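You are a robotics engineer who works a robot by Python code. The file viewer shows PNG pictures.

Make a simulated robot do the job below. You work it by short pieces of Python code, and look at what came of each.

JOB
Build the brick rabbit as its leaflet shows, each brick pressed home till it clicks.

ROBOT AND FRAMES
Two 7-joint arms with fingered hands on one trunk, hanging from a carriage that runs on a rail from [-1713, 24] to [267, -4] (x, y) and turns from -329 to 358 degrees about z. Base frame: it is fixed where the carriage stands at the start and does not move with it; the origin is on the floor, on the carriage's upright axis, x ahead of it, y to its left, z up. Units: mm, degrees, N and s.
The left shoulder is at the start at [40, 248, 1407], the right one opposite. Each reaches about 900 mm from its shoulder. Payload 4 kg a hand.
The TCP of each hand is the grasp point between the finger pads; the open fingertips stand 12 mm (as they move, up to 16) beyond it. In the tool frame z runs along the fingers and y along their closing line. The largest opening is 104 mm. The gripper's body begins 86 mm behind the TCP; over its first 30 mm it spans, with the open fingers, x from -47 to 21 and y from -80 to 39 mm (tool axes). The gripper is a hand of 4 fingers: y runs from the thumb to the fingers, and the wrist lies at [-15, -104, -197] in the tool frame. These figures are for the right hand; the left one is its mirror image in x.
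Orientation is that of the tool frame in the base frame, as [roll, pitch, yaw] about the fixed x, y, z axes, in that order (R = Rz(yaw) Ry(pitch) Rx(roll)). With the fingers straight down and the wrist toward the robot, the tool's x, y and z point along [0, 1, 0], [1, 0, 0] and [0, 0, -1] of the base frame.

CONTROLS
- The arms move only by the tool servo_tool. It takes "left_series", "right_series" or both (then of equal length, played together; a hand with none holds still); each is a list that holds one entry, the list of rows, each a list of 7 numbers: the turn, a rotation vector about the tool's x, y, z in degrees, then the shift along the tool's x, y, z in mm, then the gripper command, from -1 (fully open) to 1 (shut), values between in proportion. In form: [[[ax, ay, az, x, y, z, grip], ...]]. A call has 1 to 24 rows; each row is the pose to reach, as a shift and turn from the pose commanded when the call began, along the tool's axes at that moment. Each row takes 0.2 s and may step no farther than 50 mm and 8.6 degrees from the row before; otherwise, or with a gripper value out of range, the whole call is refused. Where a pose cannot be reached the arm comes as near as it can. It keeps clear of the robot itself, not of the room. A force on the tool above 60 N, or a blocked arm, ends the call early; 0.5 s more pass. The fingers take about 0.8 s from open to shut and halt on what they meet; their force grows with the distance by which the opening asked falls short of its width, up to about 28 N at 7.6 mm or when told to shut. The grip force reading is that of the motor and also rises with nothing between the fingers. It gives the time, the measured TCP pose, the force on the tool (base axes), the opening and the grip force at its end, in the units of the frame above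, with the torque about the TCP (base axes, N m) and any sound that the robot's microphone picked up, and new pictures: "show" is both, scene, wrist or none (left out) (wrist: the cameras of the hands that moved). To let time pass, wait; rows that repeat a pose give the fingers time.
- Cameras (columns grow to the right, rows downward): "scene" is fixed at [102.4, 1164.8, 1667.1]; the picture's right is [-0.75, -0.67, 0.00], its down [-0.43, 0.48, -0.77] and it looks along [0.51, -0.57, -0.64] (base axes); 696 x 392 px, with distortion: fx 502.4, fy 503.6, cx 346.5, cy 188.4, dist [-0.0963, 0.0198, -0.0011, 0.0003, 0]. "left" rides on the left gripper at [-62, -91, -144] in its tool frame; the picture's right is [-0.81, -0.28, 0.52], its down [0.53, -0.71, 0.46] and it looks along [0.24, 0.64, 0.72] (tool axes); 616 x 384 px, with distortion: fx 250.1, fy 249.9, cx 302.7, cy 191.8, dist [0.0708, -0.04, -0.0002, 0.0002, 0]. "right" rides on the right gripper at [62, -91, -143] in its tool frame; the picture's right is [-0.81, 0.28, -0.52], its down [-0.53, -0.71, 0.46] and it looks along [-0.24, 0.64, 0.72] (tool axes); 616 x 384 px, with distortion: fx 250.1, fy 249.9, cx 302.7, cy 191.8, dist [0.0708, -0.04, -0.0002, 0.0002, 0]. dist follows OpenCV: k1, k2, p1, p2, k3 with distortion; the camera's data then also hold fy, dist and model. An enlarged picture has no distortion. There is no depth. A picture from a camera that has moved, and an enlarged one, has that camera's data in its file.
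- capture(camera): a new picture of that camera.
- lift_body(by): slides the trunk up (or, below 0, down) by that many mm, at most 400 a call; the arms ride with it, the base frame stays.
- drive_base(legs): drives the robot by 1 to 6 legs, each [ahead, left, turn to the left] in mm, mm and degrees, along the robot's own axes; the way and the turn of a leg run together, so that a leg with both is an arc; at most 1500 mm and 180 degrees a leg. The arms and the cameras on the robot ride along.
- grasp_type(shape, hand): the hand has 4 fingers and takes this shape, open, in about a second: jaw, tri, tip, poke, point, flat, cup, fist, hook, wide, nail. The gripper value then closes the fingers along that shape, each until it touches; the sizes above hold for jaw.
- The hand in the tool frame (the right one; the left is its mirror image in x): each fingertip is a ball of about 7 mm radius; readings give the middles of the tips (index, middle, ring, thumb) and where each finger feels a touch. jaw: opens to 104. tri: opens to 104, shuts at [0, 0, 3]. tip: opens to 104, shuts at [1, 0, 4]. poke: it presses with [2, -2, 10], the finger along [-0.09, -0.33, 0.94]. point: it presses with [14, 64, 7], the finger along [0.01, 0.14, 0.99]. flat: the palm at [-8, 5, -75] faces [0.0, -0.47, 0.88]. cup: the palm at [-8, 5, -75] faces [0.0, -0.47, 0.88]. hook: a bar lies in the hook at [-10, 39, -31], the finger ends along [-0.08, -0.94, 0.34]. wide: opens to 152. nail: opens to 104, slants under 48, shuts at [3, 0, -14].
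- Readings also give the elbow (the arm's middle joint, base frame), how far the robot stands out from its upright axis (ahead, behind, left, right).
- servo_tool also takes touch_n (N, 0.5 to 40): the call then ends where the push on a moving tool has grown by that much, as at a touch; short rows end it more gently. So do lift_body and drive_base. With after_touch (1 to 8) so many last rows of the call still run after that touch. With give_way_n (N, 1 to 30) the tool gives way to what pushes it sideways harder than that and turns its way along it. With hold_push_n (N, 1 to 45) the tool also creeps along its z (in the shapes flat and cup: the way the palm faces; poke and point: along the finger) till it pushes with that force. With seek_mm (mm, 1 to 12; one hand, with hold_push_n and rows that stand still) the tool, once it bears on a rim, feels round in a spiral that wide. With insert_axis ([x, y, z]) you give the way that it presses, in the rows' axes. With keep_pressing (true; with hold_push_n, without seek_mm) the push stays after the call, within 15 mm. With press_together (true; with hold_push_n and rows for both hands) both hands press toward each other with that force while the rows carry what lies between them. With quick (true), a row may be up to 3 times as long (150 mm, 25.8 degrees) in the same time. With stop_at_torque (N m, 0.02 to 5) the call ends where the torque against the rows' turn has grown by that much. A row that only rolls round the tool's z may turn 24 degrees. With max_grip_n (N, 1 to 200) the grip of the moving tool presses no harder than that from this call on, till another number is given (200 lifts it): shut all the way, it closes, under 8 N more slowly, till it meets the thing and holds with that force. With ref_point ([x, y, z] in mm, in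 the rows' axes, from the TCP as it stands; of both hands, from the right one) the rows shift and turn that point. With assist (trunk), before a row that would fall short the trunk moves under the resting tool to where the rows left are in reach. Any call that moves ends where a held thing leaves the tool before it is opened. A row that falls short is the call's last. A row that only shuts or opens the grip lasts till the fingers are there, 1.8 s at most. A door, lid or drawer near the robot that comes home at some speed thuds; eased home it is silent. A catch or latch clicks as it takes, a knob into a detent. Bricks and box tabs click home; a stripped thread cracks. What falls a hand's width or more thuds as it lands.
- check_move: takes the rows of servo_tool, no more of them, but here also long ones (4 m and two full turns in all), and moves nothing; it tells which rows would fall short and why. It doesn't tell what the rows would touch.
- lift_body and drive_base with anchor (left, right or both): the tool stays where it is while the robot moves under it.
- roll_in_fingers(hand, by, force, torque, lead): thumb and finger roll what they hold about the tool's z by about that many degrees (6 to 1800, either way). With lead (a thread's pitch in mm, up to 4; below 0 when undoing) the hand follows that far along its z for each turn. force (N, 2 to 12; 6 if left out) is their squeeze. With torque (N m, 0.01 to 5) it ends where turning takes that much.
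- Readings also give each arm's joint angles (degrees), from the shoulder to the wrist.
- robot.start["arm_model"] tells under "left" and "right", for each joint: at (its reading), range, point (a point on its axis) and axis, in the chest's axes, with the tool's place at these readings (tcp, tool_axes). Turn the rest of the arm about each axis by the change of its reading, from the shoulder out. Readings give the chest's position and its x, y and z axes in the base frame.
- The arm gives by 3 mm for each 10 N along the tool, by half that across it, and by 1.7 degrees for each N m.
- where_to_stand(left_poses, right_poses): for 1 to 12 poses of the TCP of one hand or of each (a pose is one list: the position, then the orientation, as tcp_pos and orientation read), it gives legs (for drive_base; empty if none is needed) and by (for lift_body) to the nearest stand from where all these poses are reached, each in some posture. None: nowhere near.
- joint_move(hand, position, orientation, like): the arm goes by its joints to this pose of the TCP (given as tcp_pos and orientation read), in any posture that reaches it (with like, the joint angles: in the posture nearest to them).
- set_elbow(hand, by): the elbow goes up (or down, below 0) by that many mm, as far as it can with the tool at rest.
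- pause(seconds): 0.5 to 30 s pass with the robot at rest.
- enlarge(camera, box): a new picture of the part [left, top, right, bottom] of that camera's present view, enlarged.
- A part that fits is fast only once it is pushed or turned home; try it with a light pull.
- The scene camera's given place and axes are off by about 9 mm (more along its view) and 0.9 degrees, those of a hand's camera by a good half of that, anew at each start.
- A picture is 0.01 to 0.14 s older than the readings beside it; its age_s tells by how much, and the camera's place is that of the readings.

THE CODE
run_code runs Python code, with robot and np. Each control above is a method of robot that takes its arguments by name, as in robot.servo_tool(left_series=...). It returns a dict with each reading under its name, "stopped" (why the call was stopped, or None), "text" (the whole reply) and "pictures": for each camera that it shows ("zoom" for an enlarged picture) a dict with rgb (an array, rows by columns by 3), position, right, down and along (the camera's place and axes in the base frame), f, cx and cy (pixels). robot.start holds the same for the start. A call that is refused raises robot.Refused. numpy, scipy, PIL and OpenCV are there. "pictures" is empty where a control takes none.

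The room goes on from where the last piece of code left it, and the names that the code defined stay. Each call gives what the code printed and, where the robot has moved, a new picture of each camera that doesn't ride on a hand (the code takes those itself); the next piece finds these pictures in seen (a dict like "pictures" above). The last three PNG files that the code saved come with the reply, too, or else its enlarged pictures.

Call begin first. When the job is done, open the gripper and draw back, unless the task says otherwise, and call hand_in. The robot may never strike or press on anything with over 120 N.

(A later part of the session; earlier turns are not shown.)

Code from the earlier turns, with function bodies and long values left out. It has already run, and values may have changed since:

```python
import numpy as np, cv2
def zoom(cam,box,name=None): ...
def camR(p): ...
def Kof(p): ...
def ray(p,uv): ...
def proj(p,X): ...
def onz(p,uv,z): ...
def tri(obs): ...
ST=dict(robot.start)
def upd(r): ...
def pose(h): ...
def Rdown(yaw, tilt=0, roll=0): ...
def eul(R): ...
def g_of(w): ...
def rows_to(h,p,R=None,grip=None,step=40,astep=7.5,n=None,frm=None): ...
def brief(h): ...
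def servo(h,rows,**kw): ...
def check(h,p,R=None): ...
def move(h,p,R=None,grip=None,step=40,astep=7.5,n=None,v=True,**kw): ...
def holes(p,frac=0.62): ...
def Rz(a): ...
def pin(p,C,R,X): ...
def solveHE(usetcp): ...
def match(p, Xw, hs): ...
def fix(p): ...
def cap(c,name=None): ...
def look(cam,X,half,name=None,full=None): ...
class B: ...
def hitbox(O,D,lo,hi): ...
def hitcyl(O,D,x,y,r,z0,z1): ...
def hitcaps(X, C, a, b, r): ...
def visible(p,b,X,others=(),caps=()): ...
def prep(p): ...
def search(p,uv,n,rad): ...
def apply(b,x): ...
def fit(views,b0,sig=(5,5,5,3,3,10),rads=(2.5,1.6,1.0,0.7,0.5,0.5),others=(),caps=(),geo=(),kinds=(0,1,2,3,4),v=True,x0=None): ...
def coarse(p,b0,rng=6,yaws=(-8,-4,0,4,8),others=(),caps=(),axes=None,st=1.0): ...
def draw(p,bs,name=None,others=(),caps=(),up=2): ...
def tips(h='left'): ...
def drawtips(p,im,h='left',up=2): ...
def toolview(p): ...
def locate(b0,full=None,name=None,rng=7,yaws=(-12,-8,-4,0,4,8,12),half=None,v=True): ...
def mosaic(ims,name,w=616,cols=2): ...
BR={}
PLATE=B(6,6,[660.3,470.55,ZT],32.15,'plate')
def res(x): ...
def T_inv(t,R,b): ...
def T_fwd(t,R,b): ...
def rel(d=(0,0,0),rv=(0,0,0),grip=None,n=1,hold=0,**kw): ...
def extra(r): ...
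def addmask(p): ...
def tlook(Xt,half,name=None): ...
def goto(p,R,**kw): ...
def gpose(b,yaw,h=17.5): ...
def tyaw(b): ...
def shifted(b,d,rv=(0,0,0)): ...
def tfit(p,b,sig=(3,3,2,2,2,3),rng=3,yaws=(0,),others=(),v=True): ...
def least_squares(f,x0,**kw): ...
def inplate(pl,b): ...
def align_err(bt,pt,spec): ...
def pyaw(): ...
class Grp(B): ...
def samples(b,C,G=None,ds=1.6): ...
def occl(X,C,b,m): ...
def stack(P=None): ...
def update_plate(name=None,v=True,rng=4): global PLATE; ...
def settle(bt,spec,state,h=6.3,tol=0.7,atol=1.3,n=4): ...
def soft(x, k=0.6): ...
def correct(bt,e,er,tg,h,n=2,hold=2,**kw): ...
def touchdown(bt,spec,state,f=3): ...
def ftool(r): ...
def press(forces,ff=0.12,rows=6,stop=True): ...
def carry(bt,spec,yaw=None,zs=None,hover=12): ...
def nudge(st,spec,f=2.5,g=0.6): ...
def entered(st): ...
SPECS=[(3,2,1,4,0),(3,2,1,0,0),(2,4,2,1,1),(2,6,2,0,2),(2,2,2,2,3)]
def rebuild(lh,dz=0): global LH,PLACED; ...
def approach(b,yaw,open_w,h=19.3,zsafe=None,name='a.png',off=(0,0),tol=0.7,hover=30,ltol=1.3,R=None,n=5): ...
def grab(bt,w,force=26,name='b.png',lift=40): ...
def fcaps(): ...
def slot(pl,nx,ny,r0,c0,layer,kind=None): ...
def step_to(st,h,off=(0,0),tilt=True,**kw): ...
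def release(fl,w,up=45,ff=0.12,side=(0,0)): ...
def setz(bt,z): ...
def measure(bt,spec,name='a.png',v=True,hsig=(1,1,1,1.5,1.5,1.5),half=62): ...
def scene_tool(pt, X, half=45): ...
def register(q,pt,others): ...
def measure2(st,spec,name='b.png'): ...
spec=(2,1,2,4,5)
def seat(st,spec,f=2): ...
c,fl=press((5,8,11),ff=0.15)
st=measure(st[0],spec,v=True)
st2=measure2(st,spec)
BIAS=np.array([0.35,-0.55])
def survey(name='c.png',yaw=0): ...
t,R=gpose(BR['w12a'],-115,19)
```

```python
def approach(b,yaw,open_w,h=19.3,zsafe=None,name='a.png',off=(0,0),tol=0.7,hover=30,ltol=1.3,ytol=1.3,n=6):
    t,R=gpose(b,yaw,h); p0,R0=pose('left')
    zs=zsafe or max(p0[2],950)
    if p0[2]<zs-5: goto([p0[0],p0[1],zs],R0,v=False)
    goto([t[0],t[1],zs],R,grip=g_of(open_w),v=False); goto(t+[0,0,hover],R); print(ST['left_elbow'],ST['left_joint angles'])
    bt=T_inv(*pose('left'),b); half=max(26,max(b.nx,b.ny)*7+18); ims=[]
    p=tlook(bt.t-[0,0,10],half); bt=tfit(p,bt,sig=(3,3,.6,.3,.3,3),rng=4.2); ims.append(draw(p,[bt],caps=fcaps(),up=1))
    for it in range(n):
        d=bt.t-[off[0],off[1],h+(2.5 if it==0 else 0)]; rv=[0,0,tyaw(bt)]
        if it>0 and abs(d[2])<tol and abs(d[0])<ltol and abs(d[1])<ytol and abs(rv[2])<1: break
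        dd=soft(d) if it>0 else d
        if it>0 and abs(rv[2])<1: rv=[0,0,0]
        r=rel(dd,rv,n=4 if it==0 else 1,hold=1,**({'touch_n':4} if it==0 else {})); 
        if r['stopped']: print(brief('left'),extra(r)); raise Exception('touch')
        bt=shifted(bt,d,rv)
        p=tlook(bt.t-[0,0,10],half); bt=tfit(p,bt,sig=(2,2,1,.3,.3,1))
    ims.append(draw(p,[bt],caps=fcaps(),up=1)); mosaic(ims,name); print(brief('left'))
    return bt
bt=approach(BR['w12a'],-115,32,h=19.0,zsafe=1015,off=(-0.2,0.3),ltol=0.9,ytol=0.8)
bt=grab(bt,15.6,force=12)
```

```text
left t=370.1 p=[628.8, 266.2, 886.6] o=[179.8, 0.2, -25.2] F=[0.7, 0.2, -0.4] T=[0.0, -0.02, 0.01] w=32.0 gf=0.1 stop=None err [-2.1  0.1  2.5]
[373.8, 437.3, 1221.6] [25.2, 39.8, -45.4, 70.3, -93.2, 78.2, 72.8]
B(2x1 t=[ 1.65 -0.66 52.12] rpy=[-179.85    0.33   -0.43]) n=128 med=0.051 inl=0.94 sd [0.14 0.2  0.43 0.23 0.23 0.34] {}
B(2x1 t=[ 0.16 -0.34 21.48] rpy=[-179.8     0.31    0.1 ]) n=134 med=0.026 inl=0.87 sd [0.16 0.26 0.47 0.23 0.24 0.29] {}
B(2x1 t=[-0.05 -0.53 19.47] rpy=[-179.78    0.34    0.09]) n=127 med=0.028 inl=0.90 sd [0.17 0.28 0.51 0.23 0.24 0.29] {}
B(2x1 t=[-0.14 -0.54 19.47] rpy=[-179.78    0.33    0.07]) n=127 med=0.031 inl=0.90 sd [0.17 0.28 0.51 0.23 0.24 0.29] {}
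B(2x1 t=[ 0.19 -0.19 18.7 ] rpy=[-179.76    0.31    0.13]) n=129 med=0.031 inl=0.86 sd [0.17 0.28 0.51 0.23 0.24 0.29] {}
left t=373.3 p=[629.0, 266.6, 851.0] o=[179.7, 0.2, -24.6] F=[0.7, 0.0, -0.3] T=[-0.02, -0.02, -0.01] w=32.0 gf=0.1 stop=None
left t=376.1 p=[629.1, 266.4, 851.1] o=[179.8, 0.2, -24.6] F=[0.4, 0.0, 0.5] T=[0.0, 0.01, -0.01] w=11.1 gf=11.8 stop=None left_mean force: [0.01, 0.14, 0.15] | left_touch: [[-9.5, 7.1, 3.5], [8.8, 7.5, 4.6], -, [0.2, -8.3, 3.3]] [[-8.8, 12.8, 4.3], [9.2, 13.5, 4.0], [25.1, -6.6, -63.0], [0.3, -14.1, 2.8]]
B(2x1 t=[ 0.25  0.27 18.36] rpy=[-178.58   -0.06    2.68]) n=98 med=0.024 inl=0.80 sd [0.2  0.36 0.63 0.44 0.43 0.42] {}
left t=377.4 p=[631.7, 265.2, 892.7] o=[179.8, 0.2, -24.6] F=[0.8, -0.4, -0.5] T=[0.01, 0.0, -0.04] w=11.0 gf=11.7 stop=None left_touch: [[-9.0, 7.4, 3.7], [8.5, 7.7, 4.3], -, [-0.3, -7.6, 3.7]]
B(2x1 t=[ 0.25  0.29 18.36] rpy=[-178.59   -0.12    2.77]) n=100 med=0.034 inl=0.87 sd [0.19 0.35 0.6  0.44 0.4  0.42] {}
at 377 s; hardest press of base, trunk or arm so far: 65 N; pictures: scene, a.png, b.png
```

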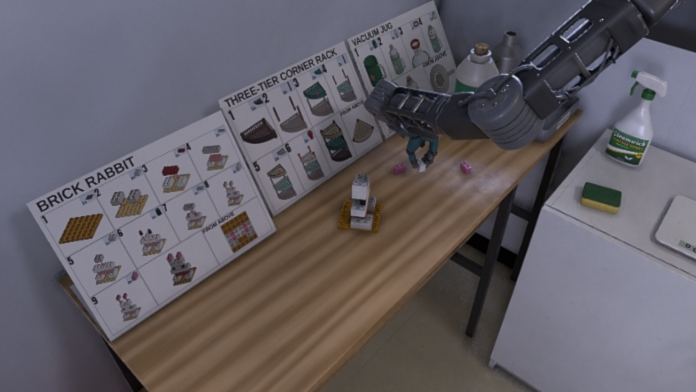

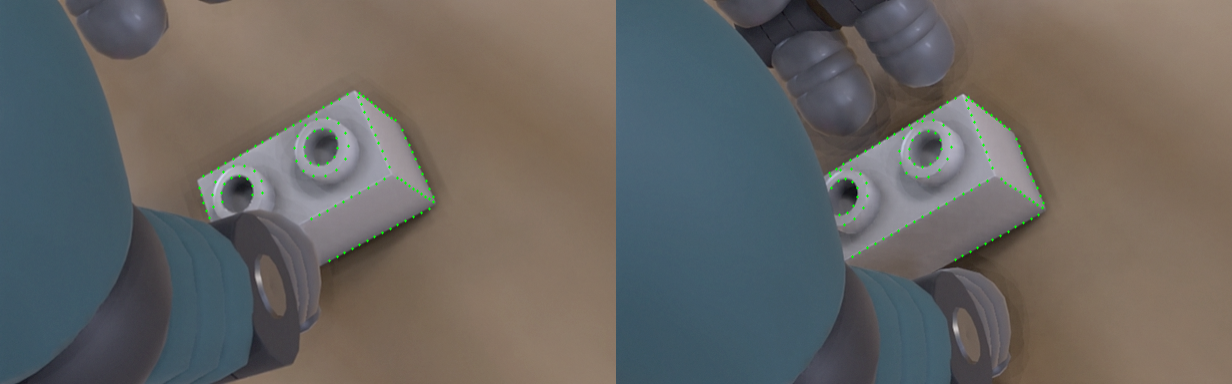

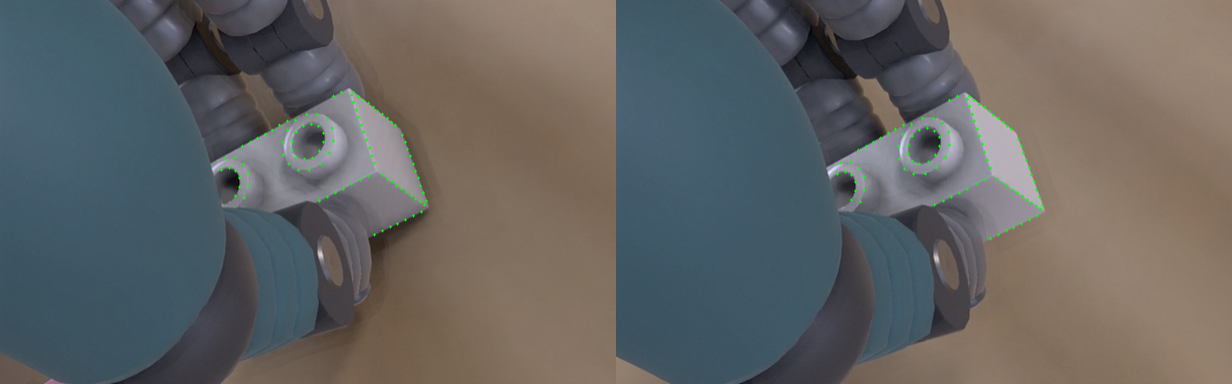

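```python
spec=(2,1,2,1,5)
st=carry(bt,spec,zs=1020,yaw=-90,hover=14); print(ST['left_elbow'],ST['left_joint angles'])
```

```text
left t=380.8 p=[671.1, 450.1, 1018.1] o=[-179.8, -0.1, 32.0] F=[0.9, 0.0, -0.7] T=[0.06, 0.01, -0.03] w=10.7 gf=12.0 stop=None err [-0.1  1.8 -1.9]
B(2x1 t=[ 0.87 -0.03 18.29] rpy=[-177.94    1.39    1.66]) n=98 med=0.053 inl=0.83 sd [0.19 0.35 0.61 0.47 0.43 0.46] {}
B(6x6 t=[ -0.38 -22.54 183.02] rpy=[179.95   0.05   0.11]) n=1473 med=0.102 inl=0.65 sd [0.07 0.06 0.22 0.04 0.04 0.06] {}
ERR [ 1.43  1.34 63.71] [ 2.09 -1.37 -1.53]
cmd [-0.45  0.23 49.7 ] [-1.79 -1.07 -1.22] [-1.1, 0.7, 0.3] None
B(2x1 t=[ 0.9  -0.13 18.15] rpy=[-177.86    1.56    1.55]) n=98 med=0.044 inl=0.83 sd [0.19 0.34 0.6  0.46 0.42 0.41] {}
B(6x6 t=[  3.51 -26.78 131.84] rpy=[-178.15    0.82    1.17]) n=1360 med=0.117 inl=0.58 sd [0.09 0.07 0.23 0.04 0.05 0.06] {}
ERR [-0.43  0.98 13.51] [ 0.28 -0.75 -0.36]
[293.8, 522.4, 1284.9] [8.8, 60.7, -24.0, 76.8, -76.6, 56.0, 104.8]
at 382 s; hardest press of base, trunk or arm so far: 65 N; pictures: scene, a.png, c.png
```

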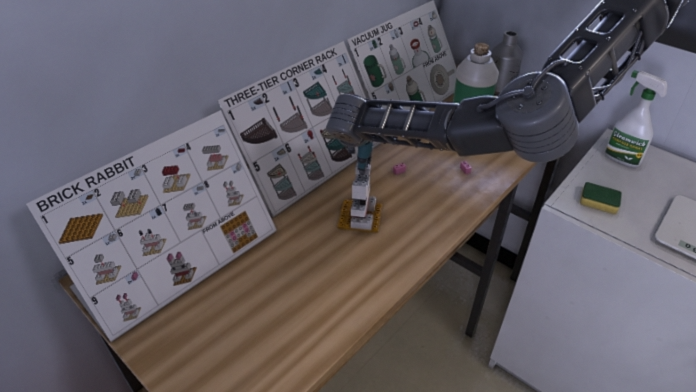

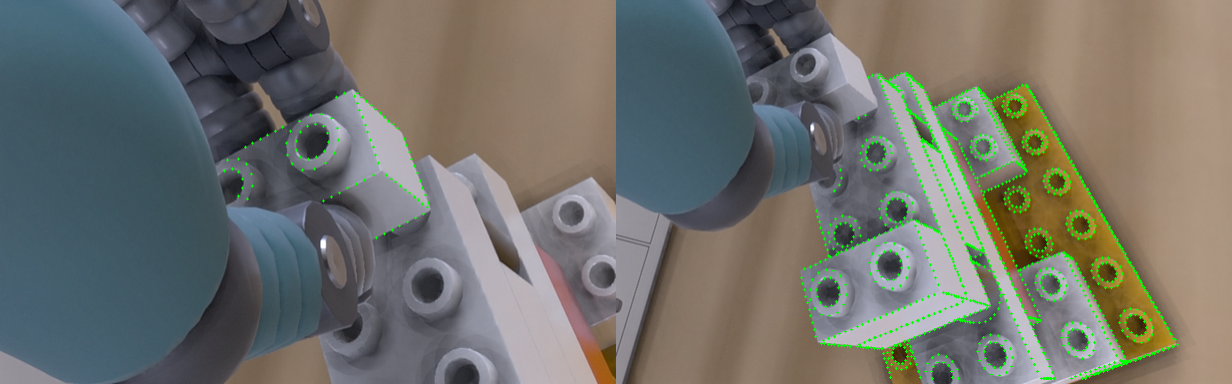

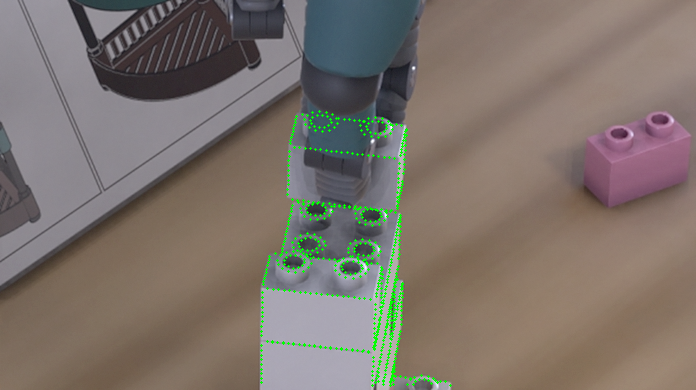

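```python
def seat2(st,spec,f=2):
    st,r=step_to(st,6.3,off=BIAS,touch_n=2)
    for i in range(3):
        if (np.hypot(*(st[2][:2]-BIAS))<0.6 and abs(st[3][2])<2) or r['stopped']: break
        st,r=step_to(st,6.0,off=BIAS)
    bt,pt,e,er,tg=st
    r=rel(-tg.R@np.r_[(e[:2]-BIAS)*0.5,e[2]+2],n=7,touch_n=f); print(ST['left_tcp_pos'],r.get('heard',''),r.get('left_touch'))
    st=measure(bt,spec,v=False)
    for i in range(2):
        if np.hypot(*(st[2][:2]-BIAS))<0.7 and abs(st[3][2])<1.5: break
        st=nudge(st,spec,g=0.6)
    return st,np.hypot(*(st[2][:2]-BIAS))<1.1 and st[2][2]<3.6
st,ok=seat2(st,spec); print(ok)
c=0
if ok:
    c,fl=press((5,8,11),ff=0.15)
st=measure(st[0],spec,v=True)
ps=look('scene',pose('left')[0]-[0,0,25],45); draw(ps,[],'b.png',up=1)
```

```text
cmd [0.62 0.71 7.22] [ 0.01 -0.45 -0.01] [0.1, -0.3, -0.2] None
B(2x1 t=[ 0.9  -0.16 18.12] rpy=[-177.85    1.57    1.56]) n=99 med=0.039 inl=0.84 sd [0.19 0.34 0.6  0.45 0.41 0.41] {}
B(6x6 t=[  4.35 -27.63 124.83] rpy=[-178.08    1.31    1.11]) n=1331 med=0.112 inl=0.60 sd [0.09 0.07 0.23 0.04 0.05 0.06] {}
ERR [-0.47  0.06  6.61] [ 0.22 -0.28 -0.44]
cmd [0.42 0.29 0.61] [-0. -0. -0.] [-0.9, 0.0, 0.3] None
B(2x1 t=[ 0.89 -0.19 18.08] rpy=[-177.84    1.58    1.55]) n=99 med=0.042 inl=0.86 sd [0.19 0.34 0.6  0.45 0.41 0.4 ] {}
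B(6x6 t=[  4.27 -27.59 124.97] rpy=[-178.09    1.29    1.16]) n=1339 med=0.113 inl=0.60 sd [0.09 0.07 0.23 0.04 0.05 0.06] {}
ERR [-0.41  0.11  6.78] [ 0.24 -0.31 -0.38]
cmd [0.39 0.31 0.78] [-0. -0. -0.] [-0.4, 0.1, 0.4] None
B(2x1 t=[ 0.89 -0.19 18.06] rpy=[-177.85    1.6     1.62]) n=99 med=0.032 inl=0.81 sd [0.19 0.34 0.6  0.45 0.41 0.41] {}
B(6x6 t=[  3.38 -27.22 123.75] rpy=[-178.1     1.33    1.18]) n=1325 med=0.110 inl=0.61 sd [0.09 0.07 0.23 0.04 0.05 0.06] {}
ERR [0.53 0.43 5.55] [ 0.25 -0.28 -0.43]
cmd [-0.11  0.5  -0.44] [-0. -0. -0.] [-0.1, -0.8, 0.3] None
B(2x1 t=[ 0.86 -0.43 17.75] rpy=[-177.85    0.32    3.88]) n=100 med=0.048 inl=0.82 sd [0.19 0.33 0.59 0.43 0.43 0.41] {}
B(6x6 t=[  3.33 -27.49 123.94] rpy=[-178.08    1.31    1.16]) n=1324 med=0.111 inl=0.60 sd [0.09 0.07 0.23 0.04 0.05 0.06] {}
ERR [0.51 0.47 6.05] [ 0.19  0.88 -2.75]
[672.6, 447.9, 957.3]  [[-7.8, 7.1, 4.0], [8.6, 6.1, 2.5], None, [-0.6, -8.6, 2.5]]
ERR [ 0.1 -0.1  3. ] [-0.    1.9  -2.14]
nudge [0.15 0.27 0.01] [-0.03  0.04 -1.28] [-0.37 -0.23 -1.96] 
ERR [ 0.12 -0.39  2.39] [-0.1   1.38 -0.18]
True
5 p [672.7, 447.8, 955.4] Ft [-0.75  0.3  -4.4 ] T [0.0, 0.03, -0.01] w 11.8 [[-8.2, 6.4, 3.7], [9.4, 6.9, 2.9], None, [-0.1, -8.6, 3.0]]   None
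8 p [673.6, 448.1, 952.9] Ft [-0.8   0.74 -8.12] T [0.04, 0.03, 0.03] w 11.8 [[-7.4, 6.7, 4.5], [8.7, 6.9, 2.4], None, [-1.4, -10.7, 5.1]]   None
11 p [674.0, 448.4, 952.7] Ft [ -2.52   0.4  -10.73] T [0.09, 0.08, 0.02] w 12.1 [[-7.9, 7.2, 4.0], [8.8, 6.6, 2.9], None, [-2.0, -11.9, 6.5]]   None
B(2x1 t=[ 0.02 -0.08 17.52] rpy=[-178.56   -0.24    2.15]) n=79 med=0.049 inl=0.78 sd [0.25 0.46 0.66 0.75 0.53 0.45] {}
B(6x6 t=[  3.01 -27.96 117.07] rpy=[-178.03    1.21    2.24]) n=1337 med=0.120 inl=0.58 sd [0.1  0.07 0.23 0.04 0.05 0.06] {}
ERR [ 0.2  -0.53 -0.53] [-0.53  1.45  0.05]
at 392 s; hardest press of base, trunk or arm so far: 65 N; pictures: scene, a.png, b.png
```

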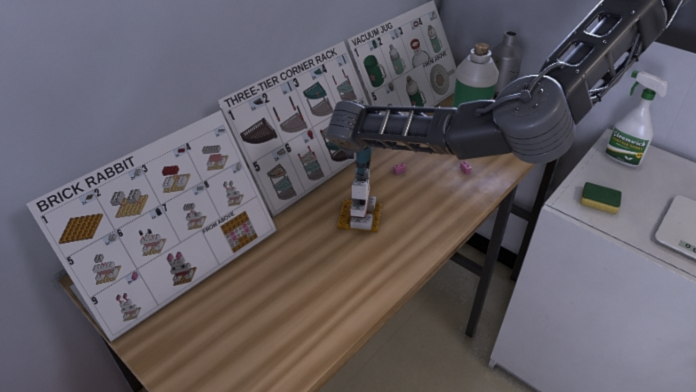

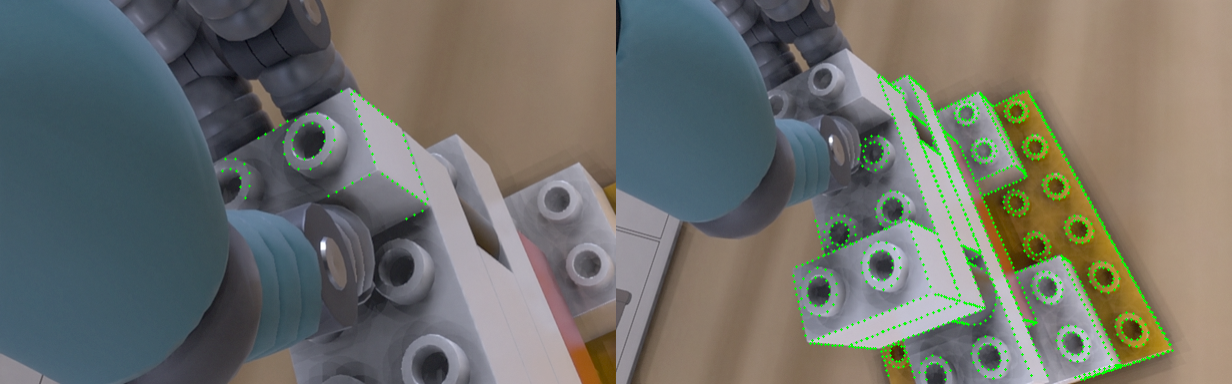

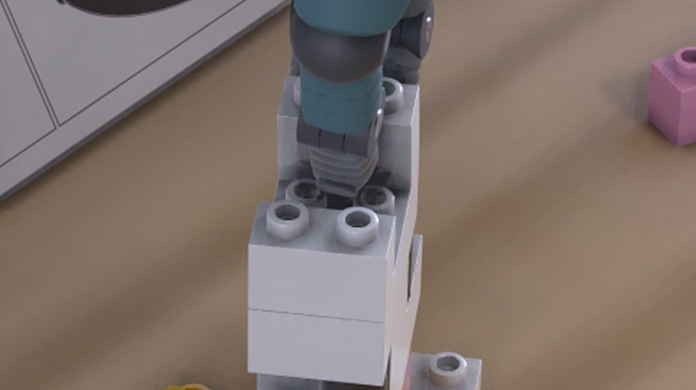

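```python
r=rel((0,0.15*9,0),n=3,hold=2,hold_push_n=1.5); print(brief('left')[:150],r.get('heard',''))
r=rel(grip=g_of(25),hold=2); print(brief('left')[:150],r.get('left_touch'))
bt=st[0]
for i in range(4):
    st=measure(bt,spec,v=False); bt=st[0]; tg=st[4]; print('slot in tool',tg.t)
    d=tg.t-[0,-0.2,19.3]
    if abs(d[2])<0.6 and abs(d[0])<0.8 and abs(d[1])<0.8: break
    r=rel(soft(d),hold=1); bt=shifted(bt,d)
```

```text
left t=393.1 p=[672.4, 447.5, 954.2] o=[178.3, 1.4, 34.3] F=[-0.6, 0.0, 3.1] T=[0.03, 0.02, -0.01] w=11.7 gf=11.9 stop=None 
left t=394.5 p=[671.3, 447.9, 951.4] o=[178.3, 1.4, 34.3] F=[-0.5, 0.1, -0.1] T=[0.0, -0.06, 0.01] w=26.7 gf=0.1 stop=None None
ERR [ 0.24 -0.7  -0.7 ] [-0.71  1.39  0.07]
slot in tool [ 0.48 -0.72 16.38]
ERR [ 0.42 -1.05 -1.31] [-0.71  1.53  0.01]
slot in tool [-0.56 -0.65 18.52]
ERR [ 0.21 -0.63 -0.78] [-0.31  1.51  0.09]
slot in tool [ 0.45 -0.81 19.84]
at 396 s; hardest press of base, trunk or arm so far: 65 N; pictures: scene, a.png
```

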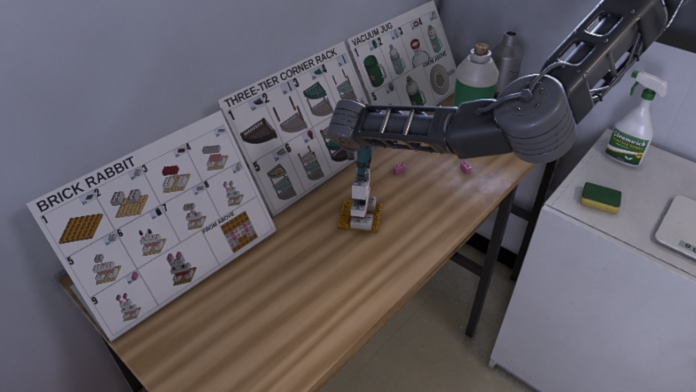

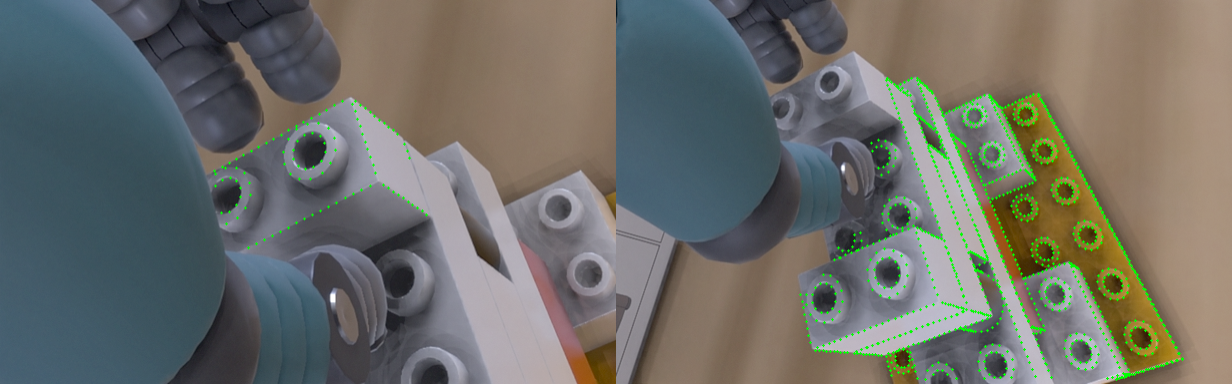

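```python
r=rel(grip=g_of(19),hold=1)
r=rel(grip=1,hold=2,max_grip_n=13); print(brief('left'),extra(r))
c,fl=press((5,8,11,13),ff=0.15)
st=measure(st[0],spec,v=True)
ps=look('scene',pose('left')[0]-[0,0,25],45); draw(ps,[],'b.png',up=1)
```

```text
left t=398.0 p=[670.5, 448.7, 956.9] o=[178.2, 1.4, 34.3] F=[-1.0, -0.5, -0.2] T=[-0.03, -0.02, -0.02] w=16.0 gf=12.8 stop=None left_mean force: [0.21, -0.06, 0.03] | left_touch: [[-8.6, 8.1, 2.6], [8.5, 9.3, 2.9], -, [0.5, -7.1, 2.0]]
5 p [671.9, 448.5, 954.7] Ft [-1.65  0.71 -5.35] T [0.0, 0.01, -0.03] w 15.9 [[-7.7, 8.3, 2.9], [8.7, 9.1, 3.4], None, [0.0, -6.5, 2.7]]   None
8 p [672.6, 449.3, 954.8] Ft [-1.33  0.43 -7.53] T [-0.03, 0.0, -0.03] w 16.0 [[-8.4, 8.1, 3.5], [9.5, 8.6, 3.4], None, [0.0, -7.2, 1.5]] HEARD click None
B(2x1 t=[ 0.67  1.38 19.75] rpy=[-177.63    0.64    1.41]) n=72 med=0.078 inl=0.76 sd [0.27 0.48 0.69 0.93 0.63 0.51] {}
B(6x6 t=[  2.99 -27.02 118.36] rpy=[-177.84    1.12    1.25]) n=1346 med=0.123 inl=0.58 sd [0.09 0.07 0.22 0.04 0.05 0.06] {}
ERR [ 0.24 -0.71 -1.38] [ 0.2   0.47 -0.18]
at 401 s; hardest press of base, trunk or arm so far: 65 N; pictures: scene, a.png, b.png
```

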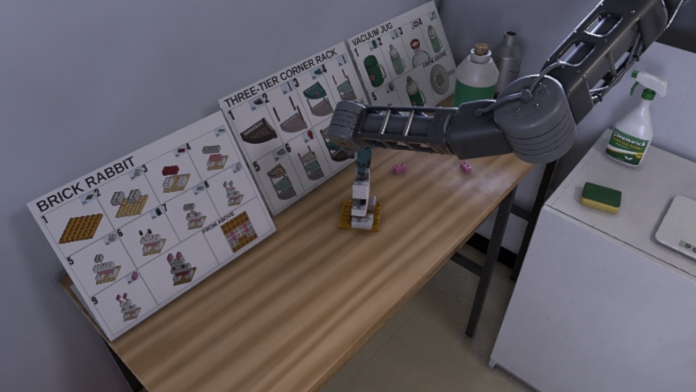

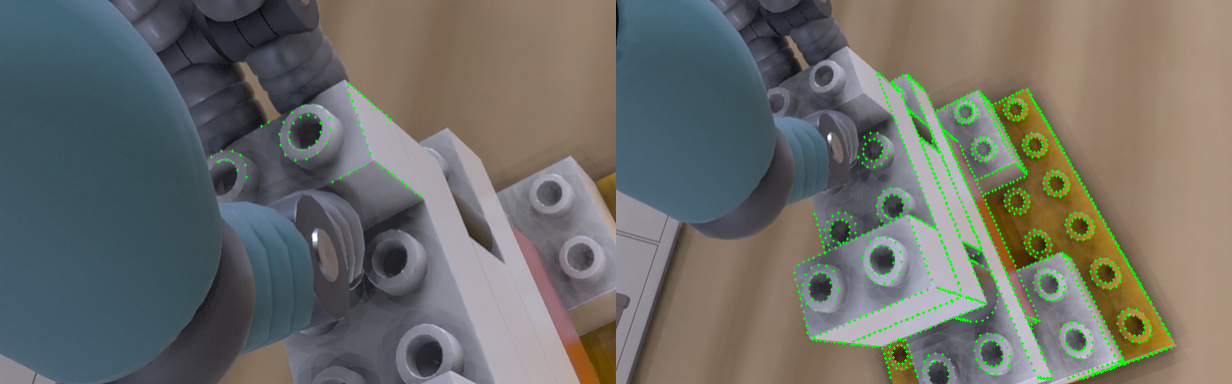

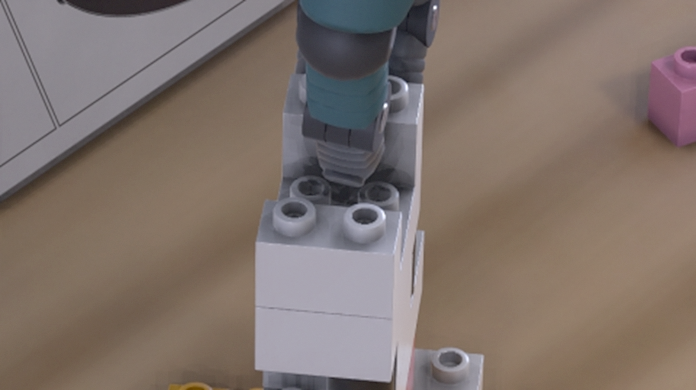

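```python
release(fl,26,ff=0.15,up=50)
SPECS.append(spec); rebuild(19.2)
pt,q=survey(yaw=-90)
t,R=gpose(BR['pinkA'],-20.8,19); print(check('left',t+[0,0,160],R))
bt=approach(BR['pinkA'],-20.8,32,h=18.8,zsafe=1015,off=(-0.2,0.3),ltol=0.9,ytol=0.8)
bt=grab(bt,15.6,force=12)
```

```text
left t=402.2 p=[671.5, 447.6, 955.5] o=[178.2, 1.3, 34.3] F=[-0.3, 0.5, 0.7] T=[0.01, 0.03, -0.03] w=15.9 gf=13.1 stop=None 
left t=403.7 p=[671.5, 447.5, 955.3] o=[178.4, 1.4, 34.4] F=[-0.6, 0.4, 0.3] T=[0.04, -0.03, 0.0] w=24.9 gf=0.1 stop=None  None
left t=405.5 p=[671.2, 447.5, 1006.4] o=[178.2, 1.4, 34.3] F=[0.0, -0.1, -0.2] T=[-0.01, 0.01, 0.0] w=25.7 gf=0.0 stop=None 
B(6x6 t=[-54.42  10.28 178.59] rpy=[-179.84    0.52   -0.95]) n=1586 med=0.115 inl=0.59 sd [0.05 0.09 0.22 0.04 0.04 0.06] {}
PLATE B(6x6 t=[658.35 468.15 836.29] rpy=[ 0.17 -0.02 33.05])
every row is in reach
left fingertips at the last pose, as now bent (base frame): [[707.0, 253.0, 1007.0], [713.0, 268.0, 1007.0], [693.0, 294.0, 1067.0], [672.0, 276.0, 1008.0]]
left t=410.0 p=[692.2, 268.7, 883.4] o=[179.8, 0.1, 69.0] F=[-0.3, -0.2, -0.2] T=[-0.02, -0.01, 0.03] w=30.9 gf=0.3 stop=None err [ 0.7  1.1 -0.4]
[251.5, 331.0, 1135.0] [-3.8, 15.4, -2.9, 90.5, -150.9, 50.9, 156.7]
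B(2x1 t=[-0.7  -1.16 49.14] rpy=[-179.94    0.22   -0.42]) n=129 med=0.065 inl=0.88 sd [0.14 0.22 0.45 0.25 0.24 0.37] {}
B(2x1 t=[-1.13  1.25 21.4 ] rpy=[-179.91    0.22    0.13]) n=137 med=0.029 inl=0.90 sd [0.16 0.26 0.46 0.23 0.24 0.29] {}
B(2x1 t=[-0.67  0.31 19.26] rpy=[-179.92    0.22    0.15]) n=131 med=0.030 inl=0.89 sd [0.17 0.28 0.49 0.23 0.24 0.3 ] {}
left t=412.0 p=[690.2, 267.8, 853.9] o=[179.8, 0.1, 69.5] F=[0.5, -0.6, 0.3] T=[-0.03, -0.01, 0.01] w=30.9 gf=0.0 stop=None
left t=414.8 p=[690.1, 267.9, 854.0] o=[179.8, 0.1, 69.5] F=[-0.1, -0.6, 0.1] T=[-0.01, -0.01, -0.01] w=9.8 gf=12.2 stop=None left_mean force: [0.05, 0.1, 0.24] | left_touch: [[-8.9, 7.5, 4.3], [9.0, 8.2, 3.6], -, [-0.3, -7.4, 2.8]] [[-8.5, 12.4, 4.7], [9.3, 13.2, 4.3], [25.0, -5.8, -62.9], [0.3, -12.9, 3.5]]
B(2x1 t=[-0.66  0.4  19.14] rpy=[-177.69    0.22    1.83]) n=101 med=0.037 inl=0.85 sd [0.19 0.35 0.62 0.44 0.43 0.44] {}
left t=416.0 p=[690.8, 268.8, 893.2] o=[179.8, 0.1, 69.5] F=[0.9, 0.3, -0.1] T=[0.02, 0.03, 0.01] w=9.9 gf=11.9 stop=None left_touch: [[-8.2, 7.6, 4.1], [9.0, 8.1, 2.4], -, [-0.3, -7.4, 3.7]]
B(2x1 t=[-0.64  0.3  19.26] rpy=[-177.83    0.66    0.56]) n=101 med=0.045 inl=0.86 sd [0.19 0.35 0.63 0.44 0.41 0.42] {}
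at 416 s; hardest press of base, trunk or arm so far: 65 N; pictures: scene, c.png, a.png, b.png
```

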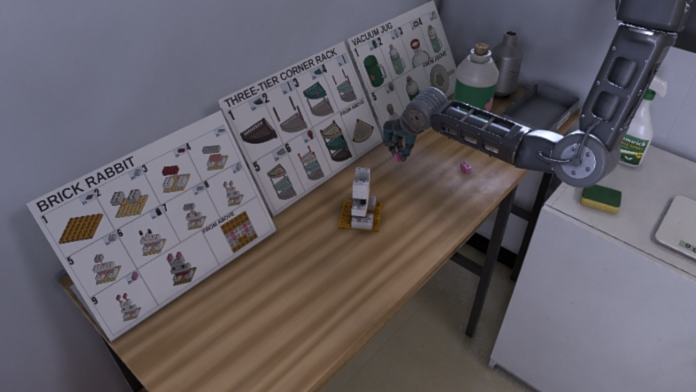

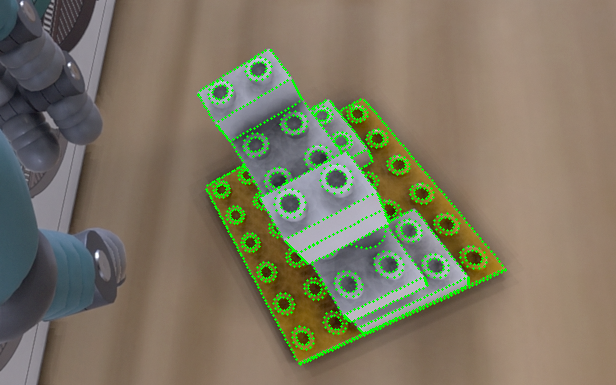

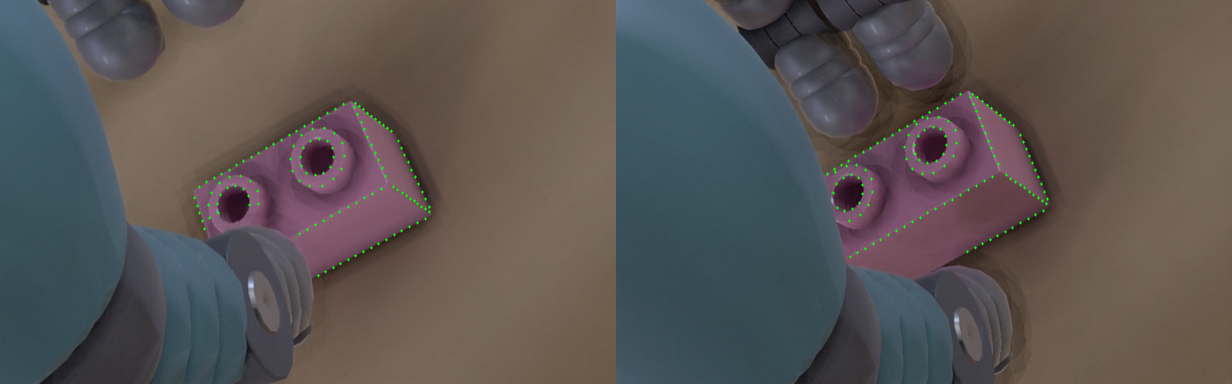

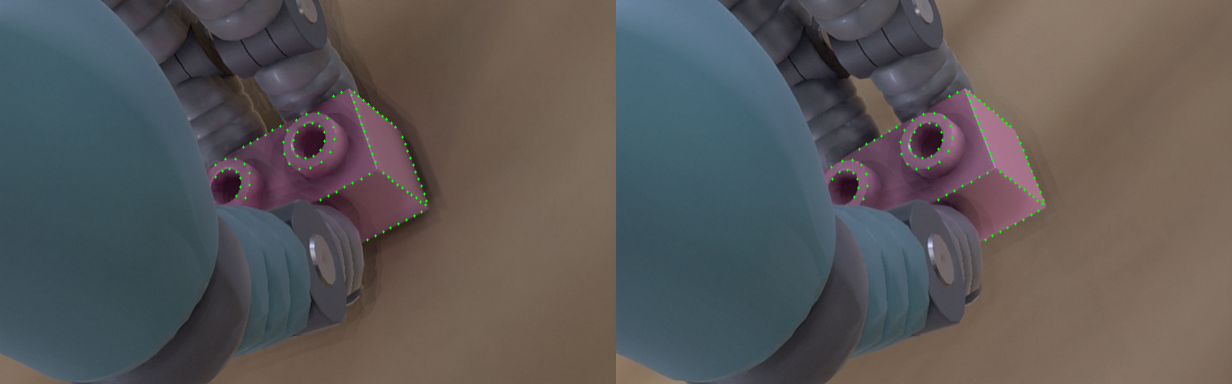

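```python
spec=(2,1,2,4,6)
p0,R0=pose('left'); c1=check('left',[p0[0],p0[1],1030],R0); print(c1[:200])
if 'every row' in c1:
    goto([p0[0],p0[1],1030],R0); print(ST['left_joint angles'])
    tg=slot(PLATE,*spec); c2=check('left',[*tg.t[:2],1030],Rdown(pyaw()-90)); print(c2[:200])
    if 'every row' in c2:
        st=carry(bt,spec,zs=1030,yaw=-90,hover=14); print(ST['left_elbow'],ST['left_joint angles'])
```

```text
every row is in reach
left fingertips at the last pose, as now bent (base frame): [[700.0, 256.0, 1025.0], [708.0, 272.0, 1026.0], [696.0, 294.0, 1095.0], [680.0, 273.0, 1027.0]]
left t=417.5 p=[690.7, 269.5, 1028.5] o=[179.8, 0.1, 69.5] F=[0.5, 1.3, 0.7] T=[0.0, -0.03, 0.01] w=9.6 gf=12.2 stop=None err [-0.1  0.7 -1.5]
[-2.9, 19.2, 0.6, 112.5, -151.3, 72.2, 166.9]
every row is in reach
left fingertips at the last pose, as now bent (base frame): [[646.0, 472.0, 1028.0], [661.0, 481.0, 1028.0], [666.0, 504.0, 1098.0], [639.0, 498.0, 1029.0]]
left t=419.9 p=[643.8, 488.9, 1031.2] o=[179.8, -0.1, 33.3] F=[0.5, 0.1, -0.5] T=[0.02, -0.02, -0.01] w=9.6 gf=11.5 stop=None err [-1.5  0.6  1.2]
B(2x1 t=[-1.09 -0.11 19.21] rpy=[-177.8    -0.19    1.09]) n=102 med=0.043 inl=0.84 sd [0.18 0.32 0.59 0.45 0.41 0.4 ] {}
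B(6x6 t=[  1.53  24.99 195.43] rpy=[-179.64   -0.19    0.17]) n=1474 med=0.099 inl=0.62 sd [0.07 0.1  0.25 0.05 0.04 0.06] {}
ERR [-3.29  2.21 55.84] [ 1.84 -0.03 -0.92]
cmd [ 2.54  0.82 41.86] [-1.54 -0.   -0.63] [0.7, -0.8, -0.4] None
B(2x1 t=[-1.11 -0.1  19.18] rpy=[-177.83   -0.2     1.19]) n=103 med=0.045 inl=0.82 sd [0.19 0.34 0.6  0.46 0.42 0.42] {}
B(6x6 t=[ -1.99  21.63 153.98] rpy=[-178.48   -0.36    0.59]) n=1333 med=0.112 inl=0.60 sd [0.08 0.12 0.25 0.06 0.05 0.06] {}
ERR [-0.18  1.31 13.98] [ 0.65 -0.17 -0.6 ]
[271.8, 455.6, 1205.3] [-0.4, 39.8, 15.0, 79.0, -104.4, 80.8, 102.2]
at 422 s; hardest press of base, trunk or arm so far: 65 N; pictures: scene, a.png, c.png
```

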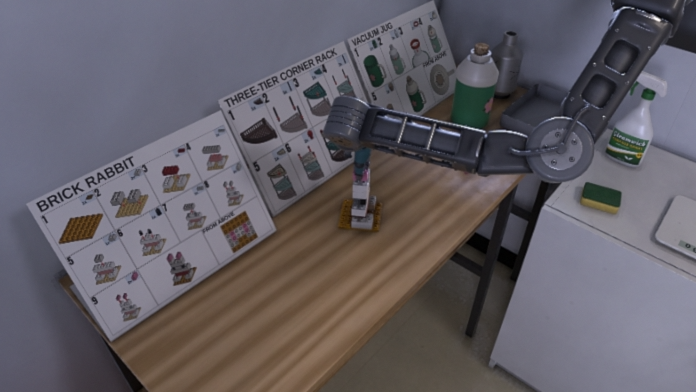

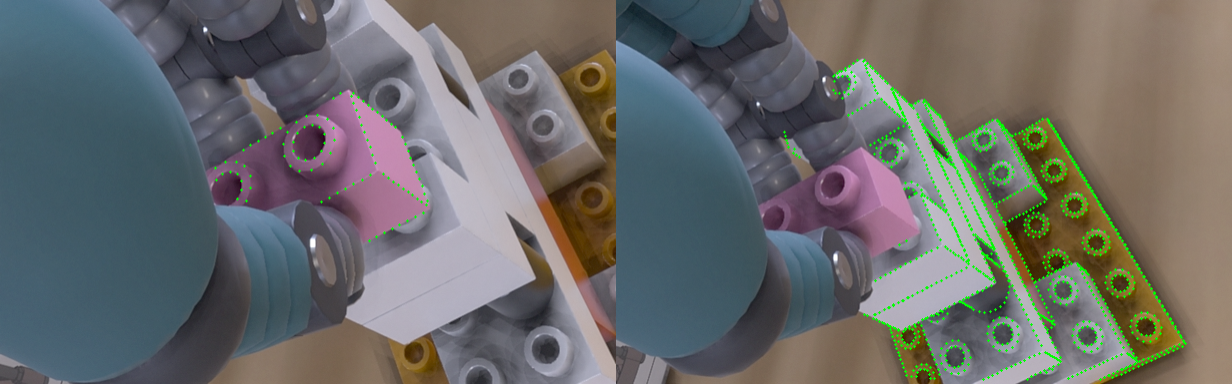

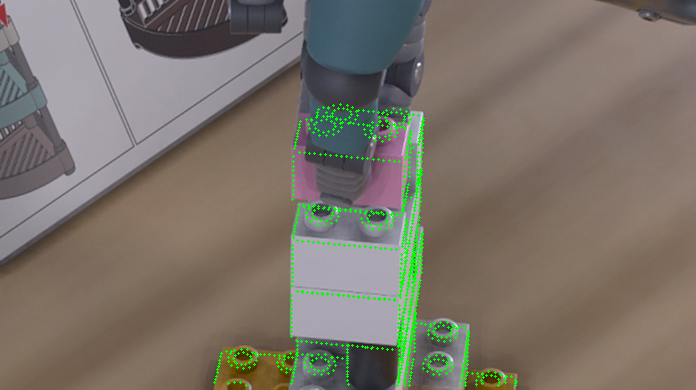

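```python
st,ok=seat2(st,spec); print(ok)
c=0
if ok:
    c,fl=press((5,8,11),ff=0.15)
st=measure(st[0],spec,v=True)
ps=look('scene',pose('left')[0]-[0,0,25],45); draw(ps,[],'b.png',up=1)
```

```text
cmd [0.2  0.94 7.72] [-0.35  0.   -0.3 ] [0.0, 0.1, -1.0] None
B(2x1 t=[-1.11 -0.14 19.12] rpy=[-177.81   -0.17    1.19]) n=103 med=0.040 inl=0.82 sd [0.19 0.34 0.6  0.45 0.41 0.42] {}
B(6x6 t=[ -1.04  19.12 146.81] rpy=[-177.91    0.08    1.13]) n=1312 med=0.111 inl=0.61 sd [0.08 0.12 0.25 0.06 0.05 0.06] {}
ERR [-0.28 -0.11  6.71] [ 0.1   0.24 -0.07]
cmd [0.31 0.2  0.71] [-0. -0. -0.] [-0.6, 0.6, 0.7] None
B(2x1 t=[-1.35  0.26 19.2 ] rpy=[-179.88   -0.4    -1.29]) n=97 med=0.052 inl=0.80 sd [0.19 0.36 0.63 0.5  0.42 0.43] {}
B(6x6 t=[ -2.33  19.14 146.82] rpy=[-177.92    0.03    1.11]) n=1308 med=0.108 inl=0.62 sd [0.08 0.12 0.24 0.06 0.05 0.06] {}
ERR [ 0.67 -0.5   6.65] [-1.96  0.47  2.39]
cmd [-0.15  0.61  0.65] [ 1.67 -0.04  2.09] [-0.1, 0.1, -0.9] None
B(2x1 t=[-1.39  0.37 19.14] rpy=[179.55  -0.19  -2.34]) n=100 med=0.045 inl=0.78 sd [0.19 0.35 0.61 0.46 0.41 0.41] {}
B(6x6 t=[ -2.21  22.91 145.04] rpy=[-179.51   -0.21   -0.93]) n=1325 med=0.101 inl=0.64 sd [0.08 0.12 0.24 0.06 0.05 0.06] {}
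ERR [ 0.72 -0.39  5.51] [-0.95 -0.02  1.41]
[648.6, 488.4, 977.3]  [[-8.7, 7.5, 4.1], [9.1, 8.9, 3.5], None, [0.1, -7.8, 2.8]]
ERR [ 0.32 -1.58  3.38] [ 0.63 -0.29 -0.71]
nudge [ 0.01 -0.62 -0.01] [ 0.    0.   -0.42] [-0.64  0.36 -2.16] 
ERR [ 0.75 -1.53  3.23] [ 0.52 -0.15 -0.72]
nudge [-0.25 -0.59 -0.01] [ 0.    0.   -0.43] [-0.27  0.53 -2.37] 
ERR [ 0.75 -1.38  3.29] [ 0.26 -0.15 -0.45]
True
5 p [649.8, 488.7, 978.5] Ft [-1.62  0.92 -5.04] T [-0.04, 0.01, -0.01] w 10.4 [[-8.2, 7.2, 3.8], [8.2, 8.5, 3.2], None, [-1.3, -8.1, 2.3]]   None
8 p [649.9, 488.5, 978.2] Ft [-1.19  1.87 -7.64] T [0.01, 0.01, 0.02] w 10.4 [[-9.0, 8.6, 3.8], [8.3, 7.7, 3.0], None, [-0.6, -7.7, 3.3]]   None
11 p [649.3, 489.4, 976.9] Ft [ -1.4    1.16 -10.93] T [0.01, 0.02, 0.01] w 10.6 [[-8.9, 7.8, 3.6], [8.0, 8.1, 2.8], None, [-0.6, -8.3, 2.5]]   None
B(2x1 t=[-1.56  0.23 18.02] rpy=[-177.77   -0.63    0.32]) n=101 med=0.049 inl=0.82 sd [0.19 0.34 0.6  0.47 0.41 0.44] {}
B(6x6 t=[ -3.32  21.83 141.48] rpy=[-179.54   -0.49   -0.28]) n=1304 med=0.104 inl=0.64 sd [0.08 0.12 0.24 0.06 0.05 0.06] {}
ERR [ 0.81 -1.4   3.09] [ 1.77  0.12 -0.61]
at 431 s; hardest press of base, trunk or arm so far: 65 N; pictures: scene, a.png, b.png
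```

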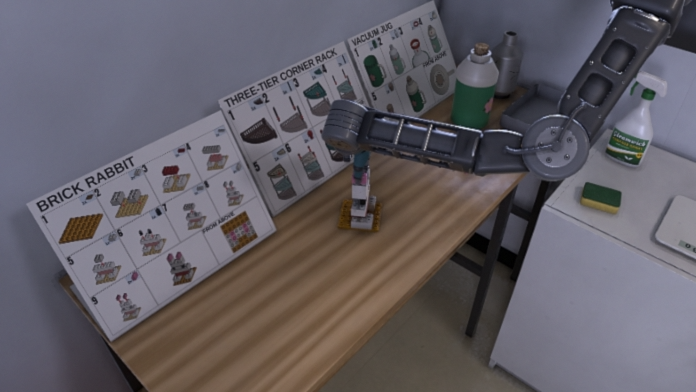

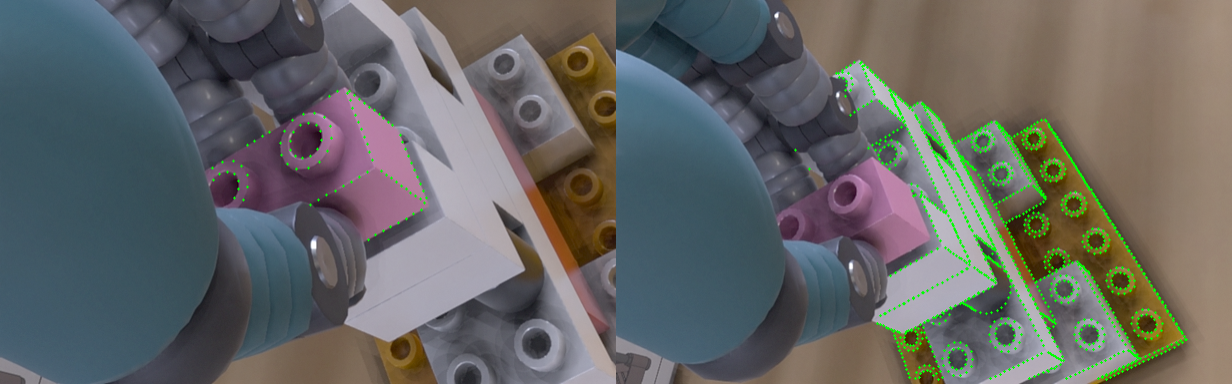

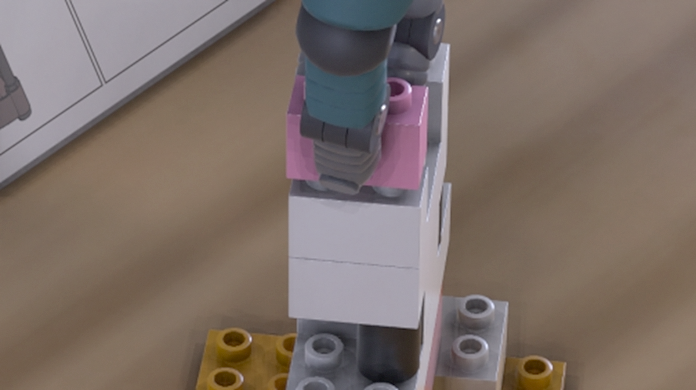

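```python
r=rel((0,0.15*9,0),n=3,hold=2,hold_push_n=1.0); print(brief('left')[:150])
r=rel((0,0,-2),n=1,hold=1)
st=measure(st[0],spec,v=True)
BIAS=np.array([0.15,-0.3])
for i in range(4):
    if np.hypot(*(st[2][:2]-BIAS))<0.45 and abs(st[3][2])<1.5 and abs(st[3][:2]).max()<1.5 and st[2][2]>4: break
    st,r=step_to(st,5.0,off=BIAS)
```

```text
left t=432.6 p=[648.0, 489.2, 977.6] o=[179.6, -0.1, 32.7] F=[-0.2, -0.1, 1.6] T=[-0.02, 0.0, -0.05] w=10.4 gf=11.7 stop=None
B(2x1 t=[-1.19  0.06 18.6 ] rpy=[-178.97    0.35    0.48]) n=99 med=0.046 inl=0.81 sd [0.19 0.34 0.59 0.47 0.41 0.41] {}
B(6x6 t=[ -1.41  22.06 143.62] rpy=[-179.62   -0.31   -0.28]) n=1301 med=0.109 inl=0.62 sd [0.08 0.12 0.25 0.06 0.05 0.06] {}
ERR [-0.34 -1.17  4.67] [ 0.65 -0.67 -0.75]
cmd [ 0.36 -0.55 -0.33] [-0.34 -0.37 -0.45] [0.1, -0.2, 0.4] None
B(2x1 t=[-1.16  0.18 18.7 ] rpy=[-179.09    0.37    0.48]) n=100 med=0.036 inl=0.83 sd [0.19 0.33 0.59 0.44 0.41 0.4 ] {}
B(6x6 t=[ -1.13  23.15 143.83] rpy=[-179.55    0.18    0.24]) n=1295 med=0.105 inl=0.65 sd [0.08 0.12 0.25 0.06 0.05 0.06] {}
ERR [ 0.26 -0.04  4.74] [ 0.46 -0.19 -0.23]
at 434 s; hardest press of base, trunk or arm so far: 65 N; pictures: scene, a.png
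```

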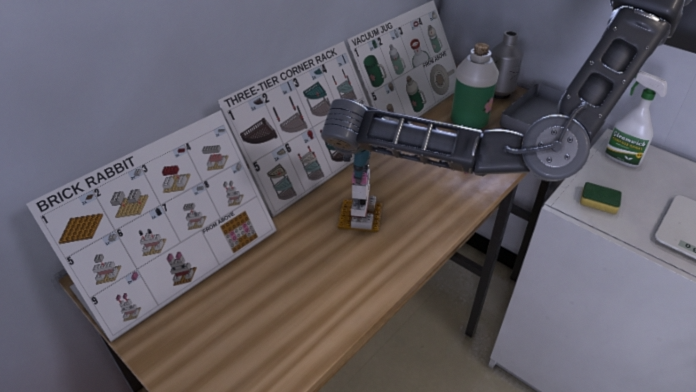

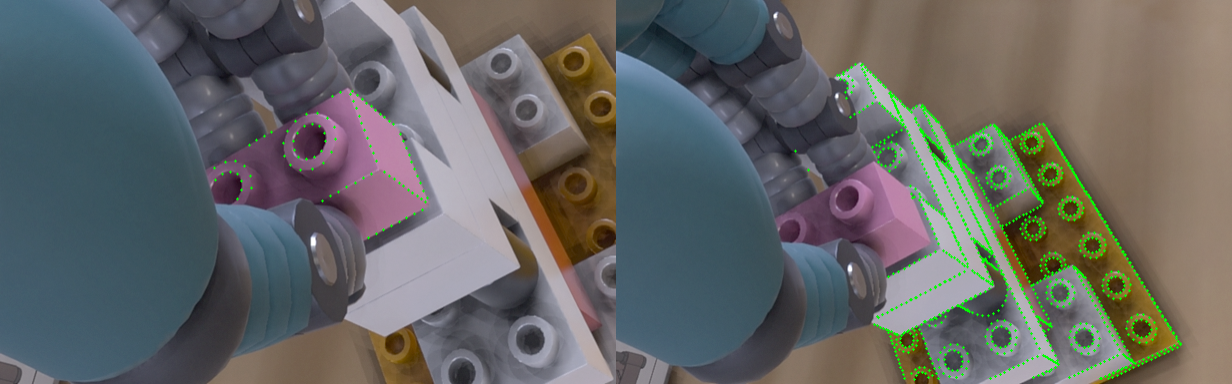

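```python
r=rel(hold=4,hold_push_n=3); print(ST['left_tcp_pos'],ftool(r))
st=measure(st[0],spec,v=True)
c=0
if np.hypot(*(st[2][:2]-BIAS))<0.7:
    c,fl=press((5,8,11),ff=0.15)
    st=measure(st[0],spec,v=True)
ps=look('scene',pose('left')[0]-[0,0,25],45); draw(ps,[],'b.png',up=1)
```

```text
[647.9, 490.5, 976.3] [-0.2  -0.07 -1.27]
B(2x1 t=[-1.45  0.24 18.48] rpy=[-178.97   -0.52    0.47]) n=100 med=0.038 inl=0.85 sd [0.19 0.33 0.6  0.44 0.41 0.43] {}
B(6x6 t=[ -1.41  23.03 141.16] rpy=[-179.51    0.15    0.38]) n=1305 med=0.106 inl=0.64 sd [0.08 0.12 0.25 0.06 0.05 0.06] {}
ERR [ 0.13 -0.17  2.28] [ 0.54  0.67 -0.09]
5 p [648.1, 489.5, 977.6] Ft [-0.45 -0.27 -4.02] T [0.01, 0.01, 0.0] w 10.2 [[-8.9, 7.0, 4.0], [8.6, 8.3, 2.4], None, [-1.0, -8.5, 3.1]]   None
8 p [649.5, 490.5, 973.6] Ft [-1.3   0.6  -6.94] T [0.01, -0.03, -0.02] w 9.9 [[-8.7, 6.7, 3.7], [8.9, 8.1, 4.0], None, [-0.3, -8.9, 3.1]] HEARD click None
B(2x1 t=[-1.5   0.07 18.28] rpy=[-178.92   -0.06    0.31]) n=98 med=0.052 inl=0.82 sd [0.19 0.35 0.6  0.48 0.4  0.44] {}
B(6x6 t=[ -2.02  22.67 137.98] rpy=[-179.41   -0.11    0.37]) n=1297 med=0.109 inl=0.64 sd [0.08 0.12 0.24 0.06 0.05 0.06] {}
ERR [ 0.15 -0.15 -0.74] [ 0.49 -0.06  0.06]
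at 438 s; hardest press of base, trunk or arm so far: 65 N; pictures: scene, a.png, b.png
```

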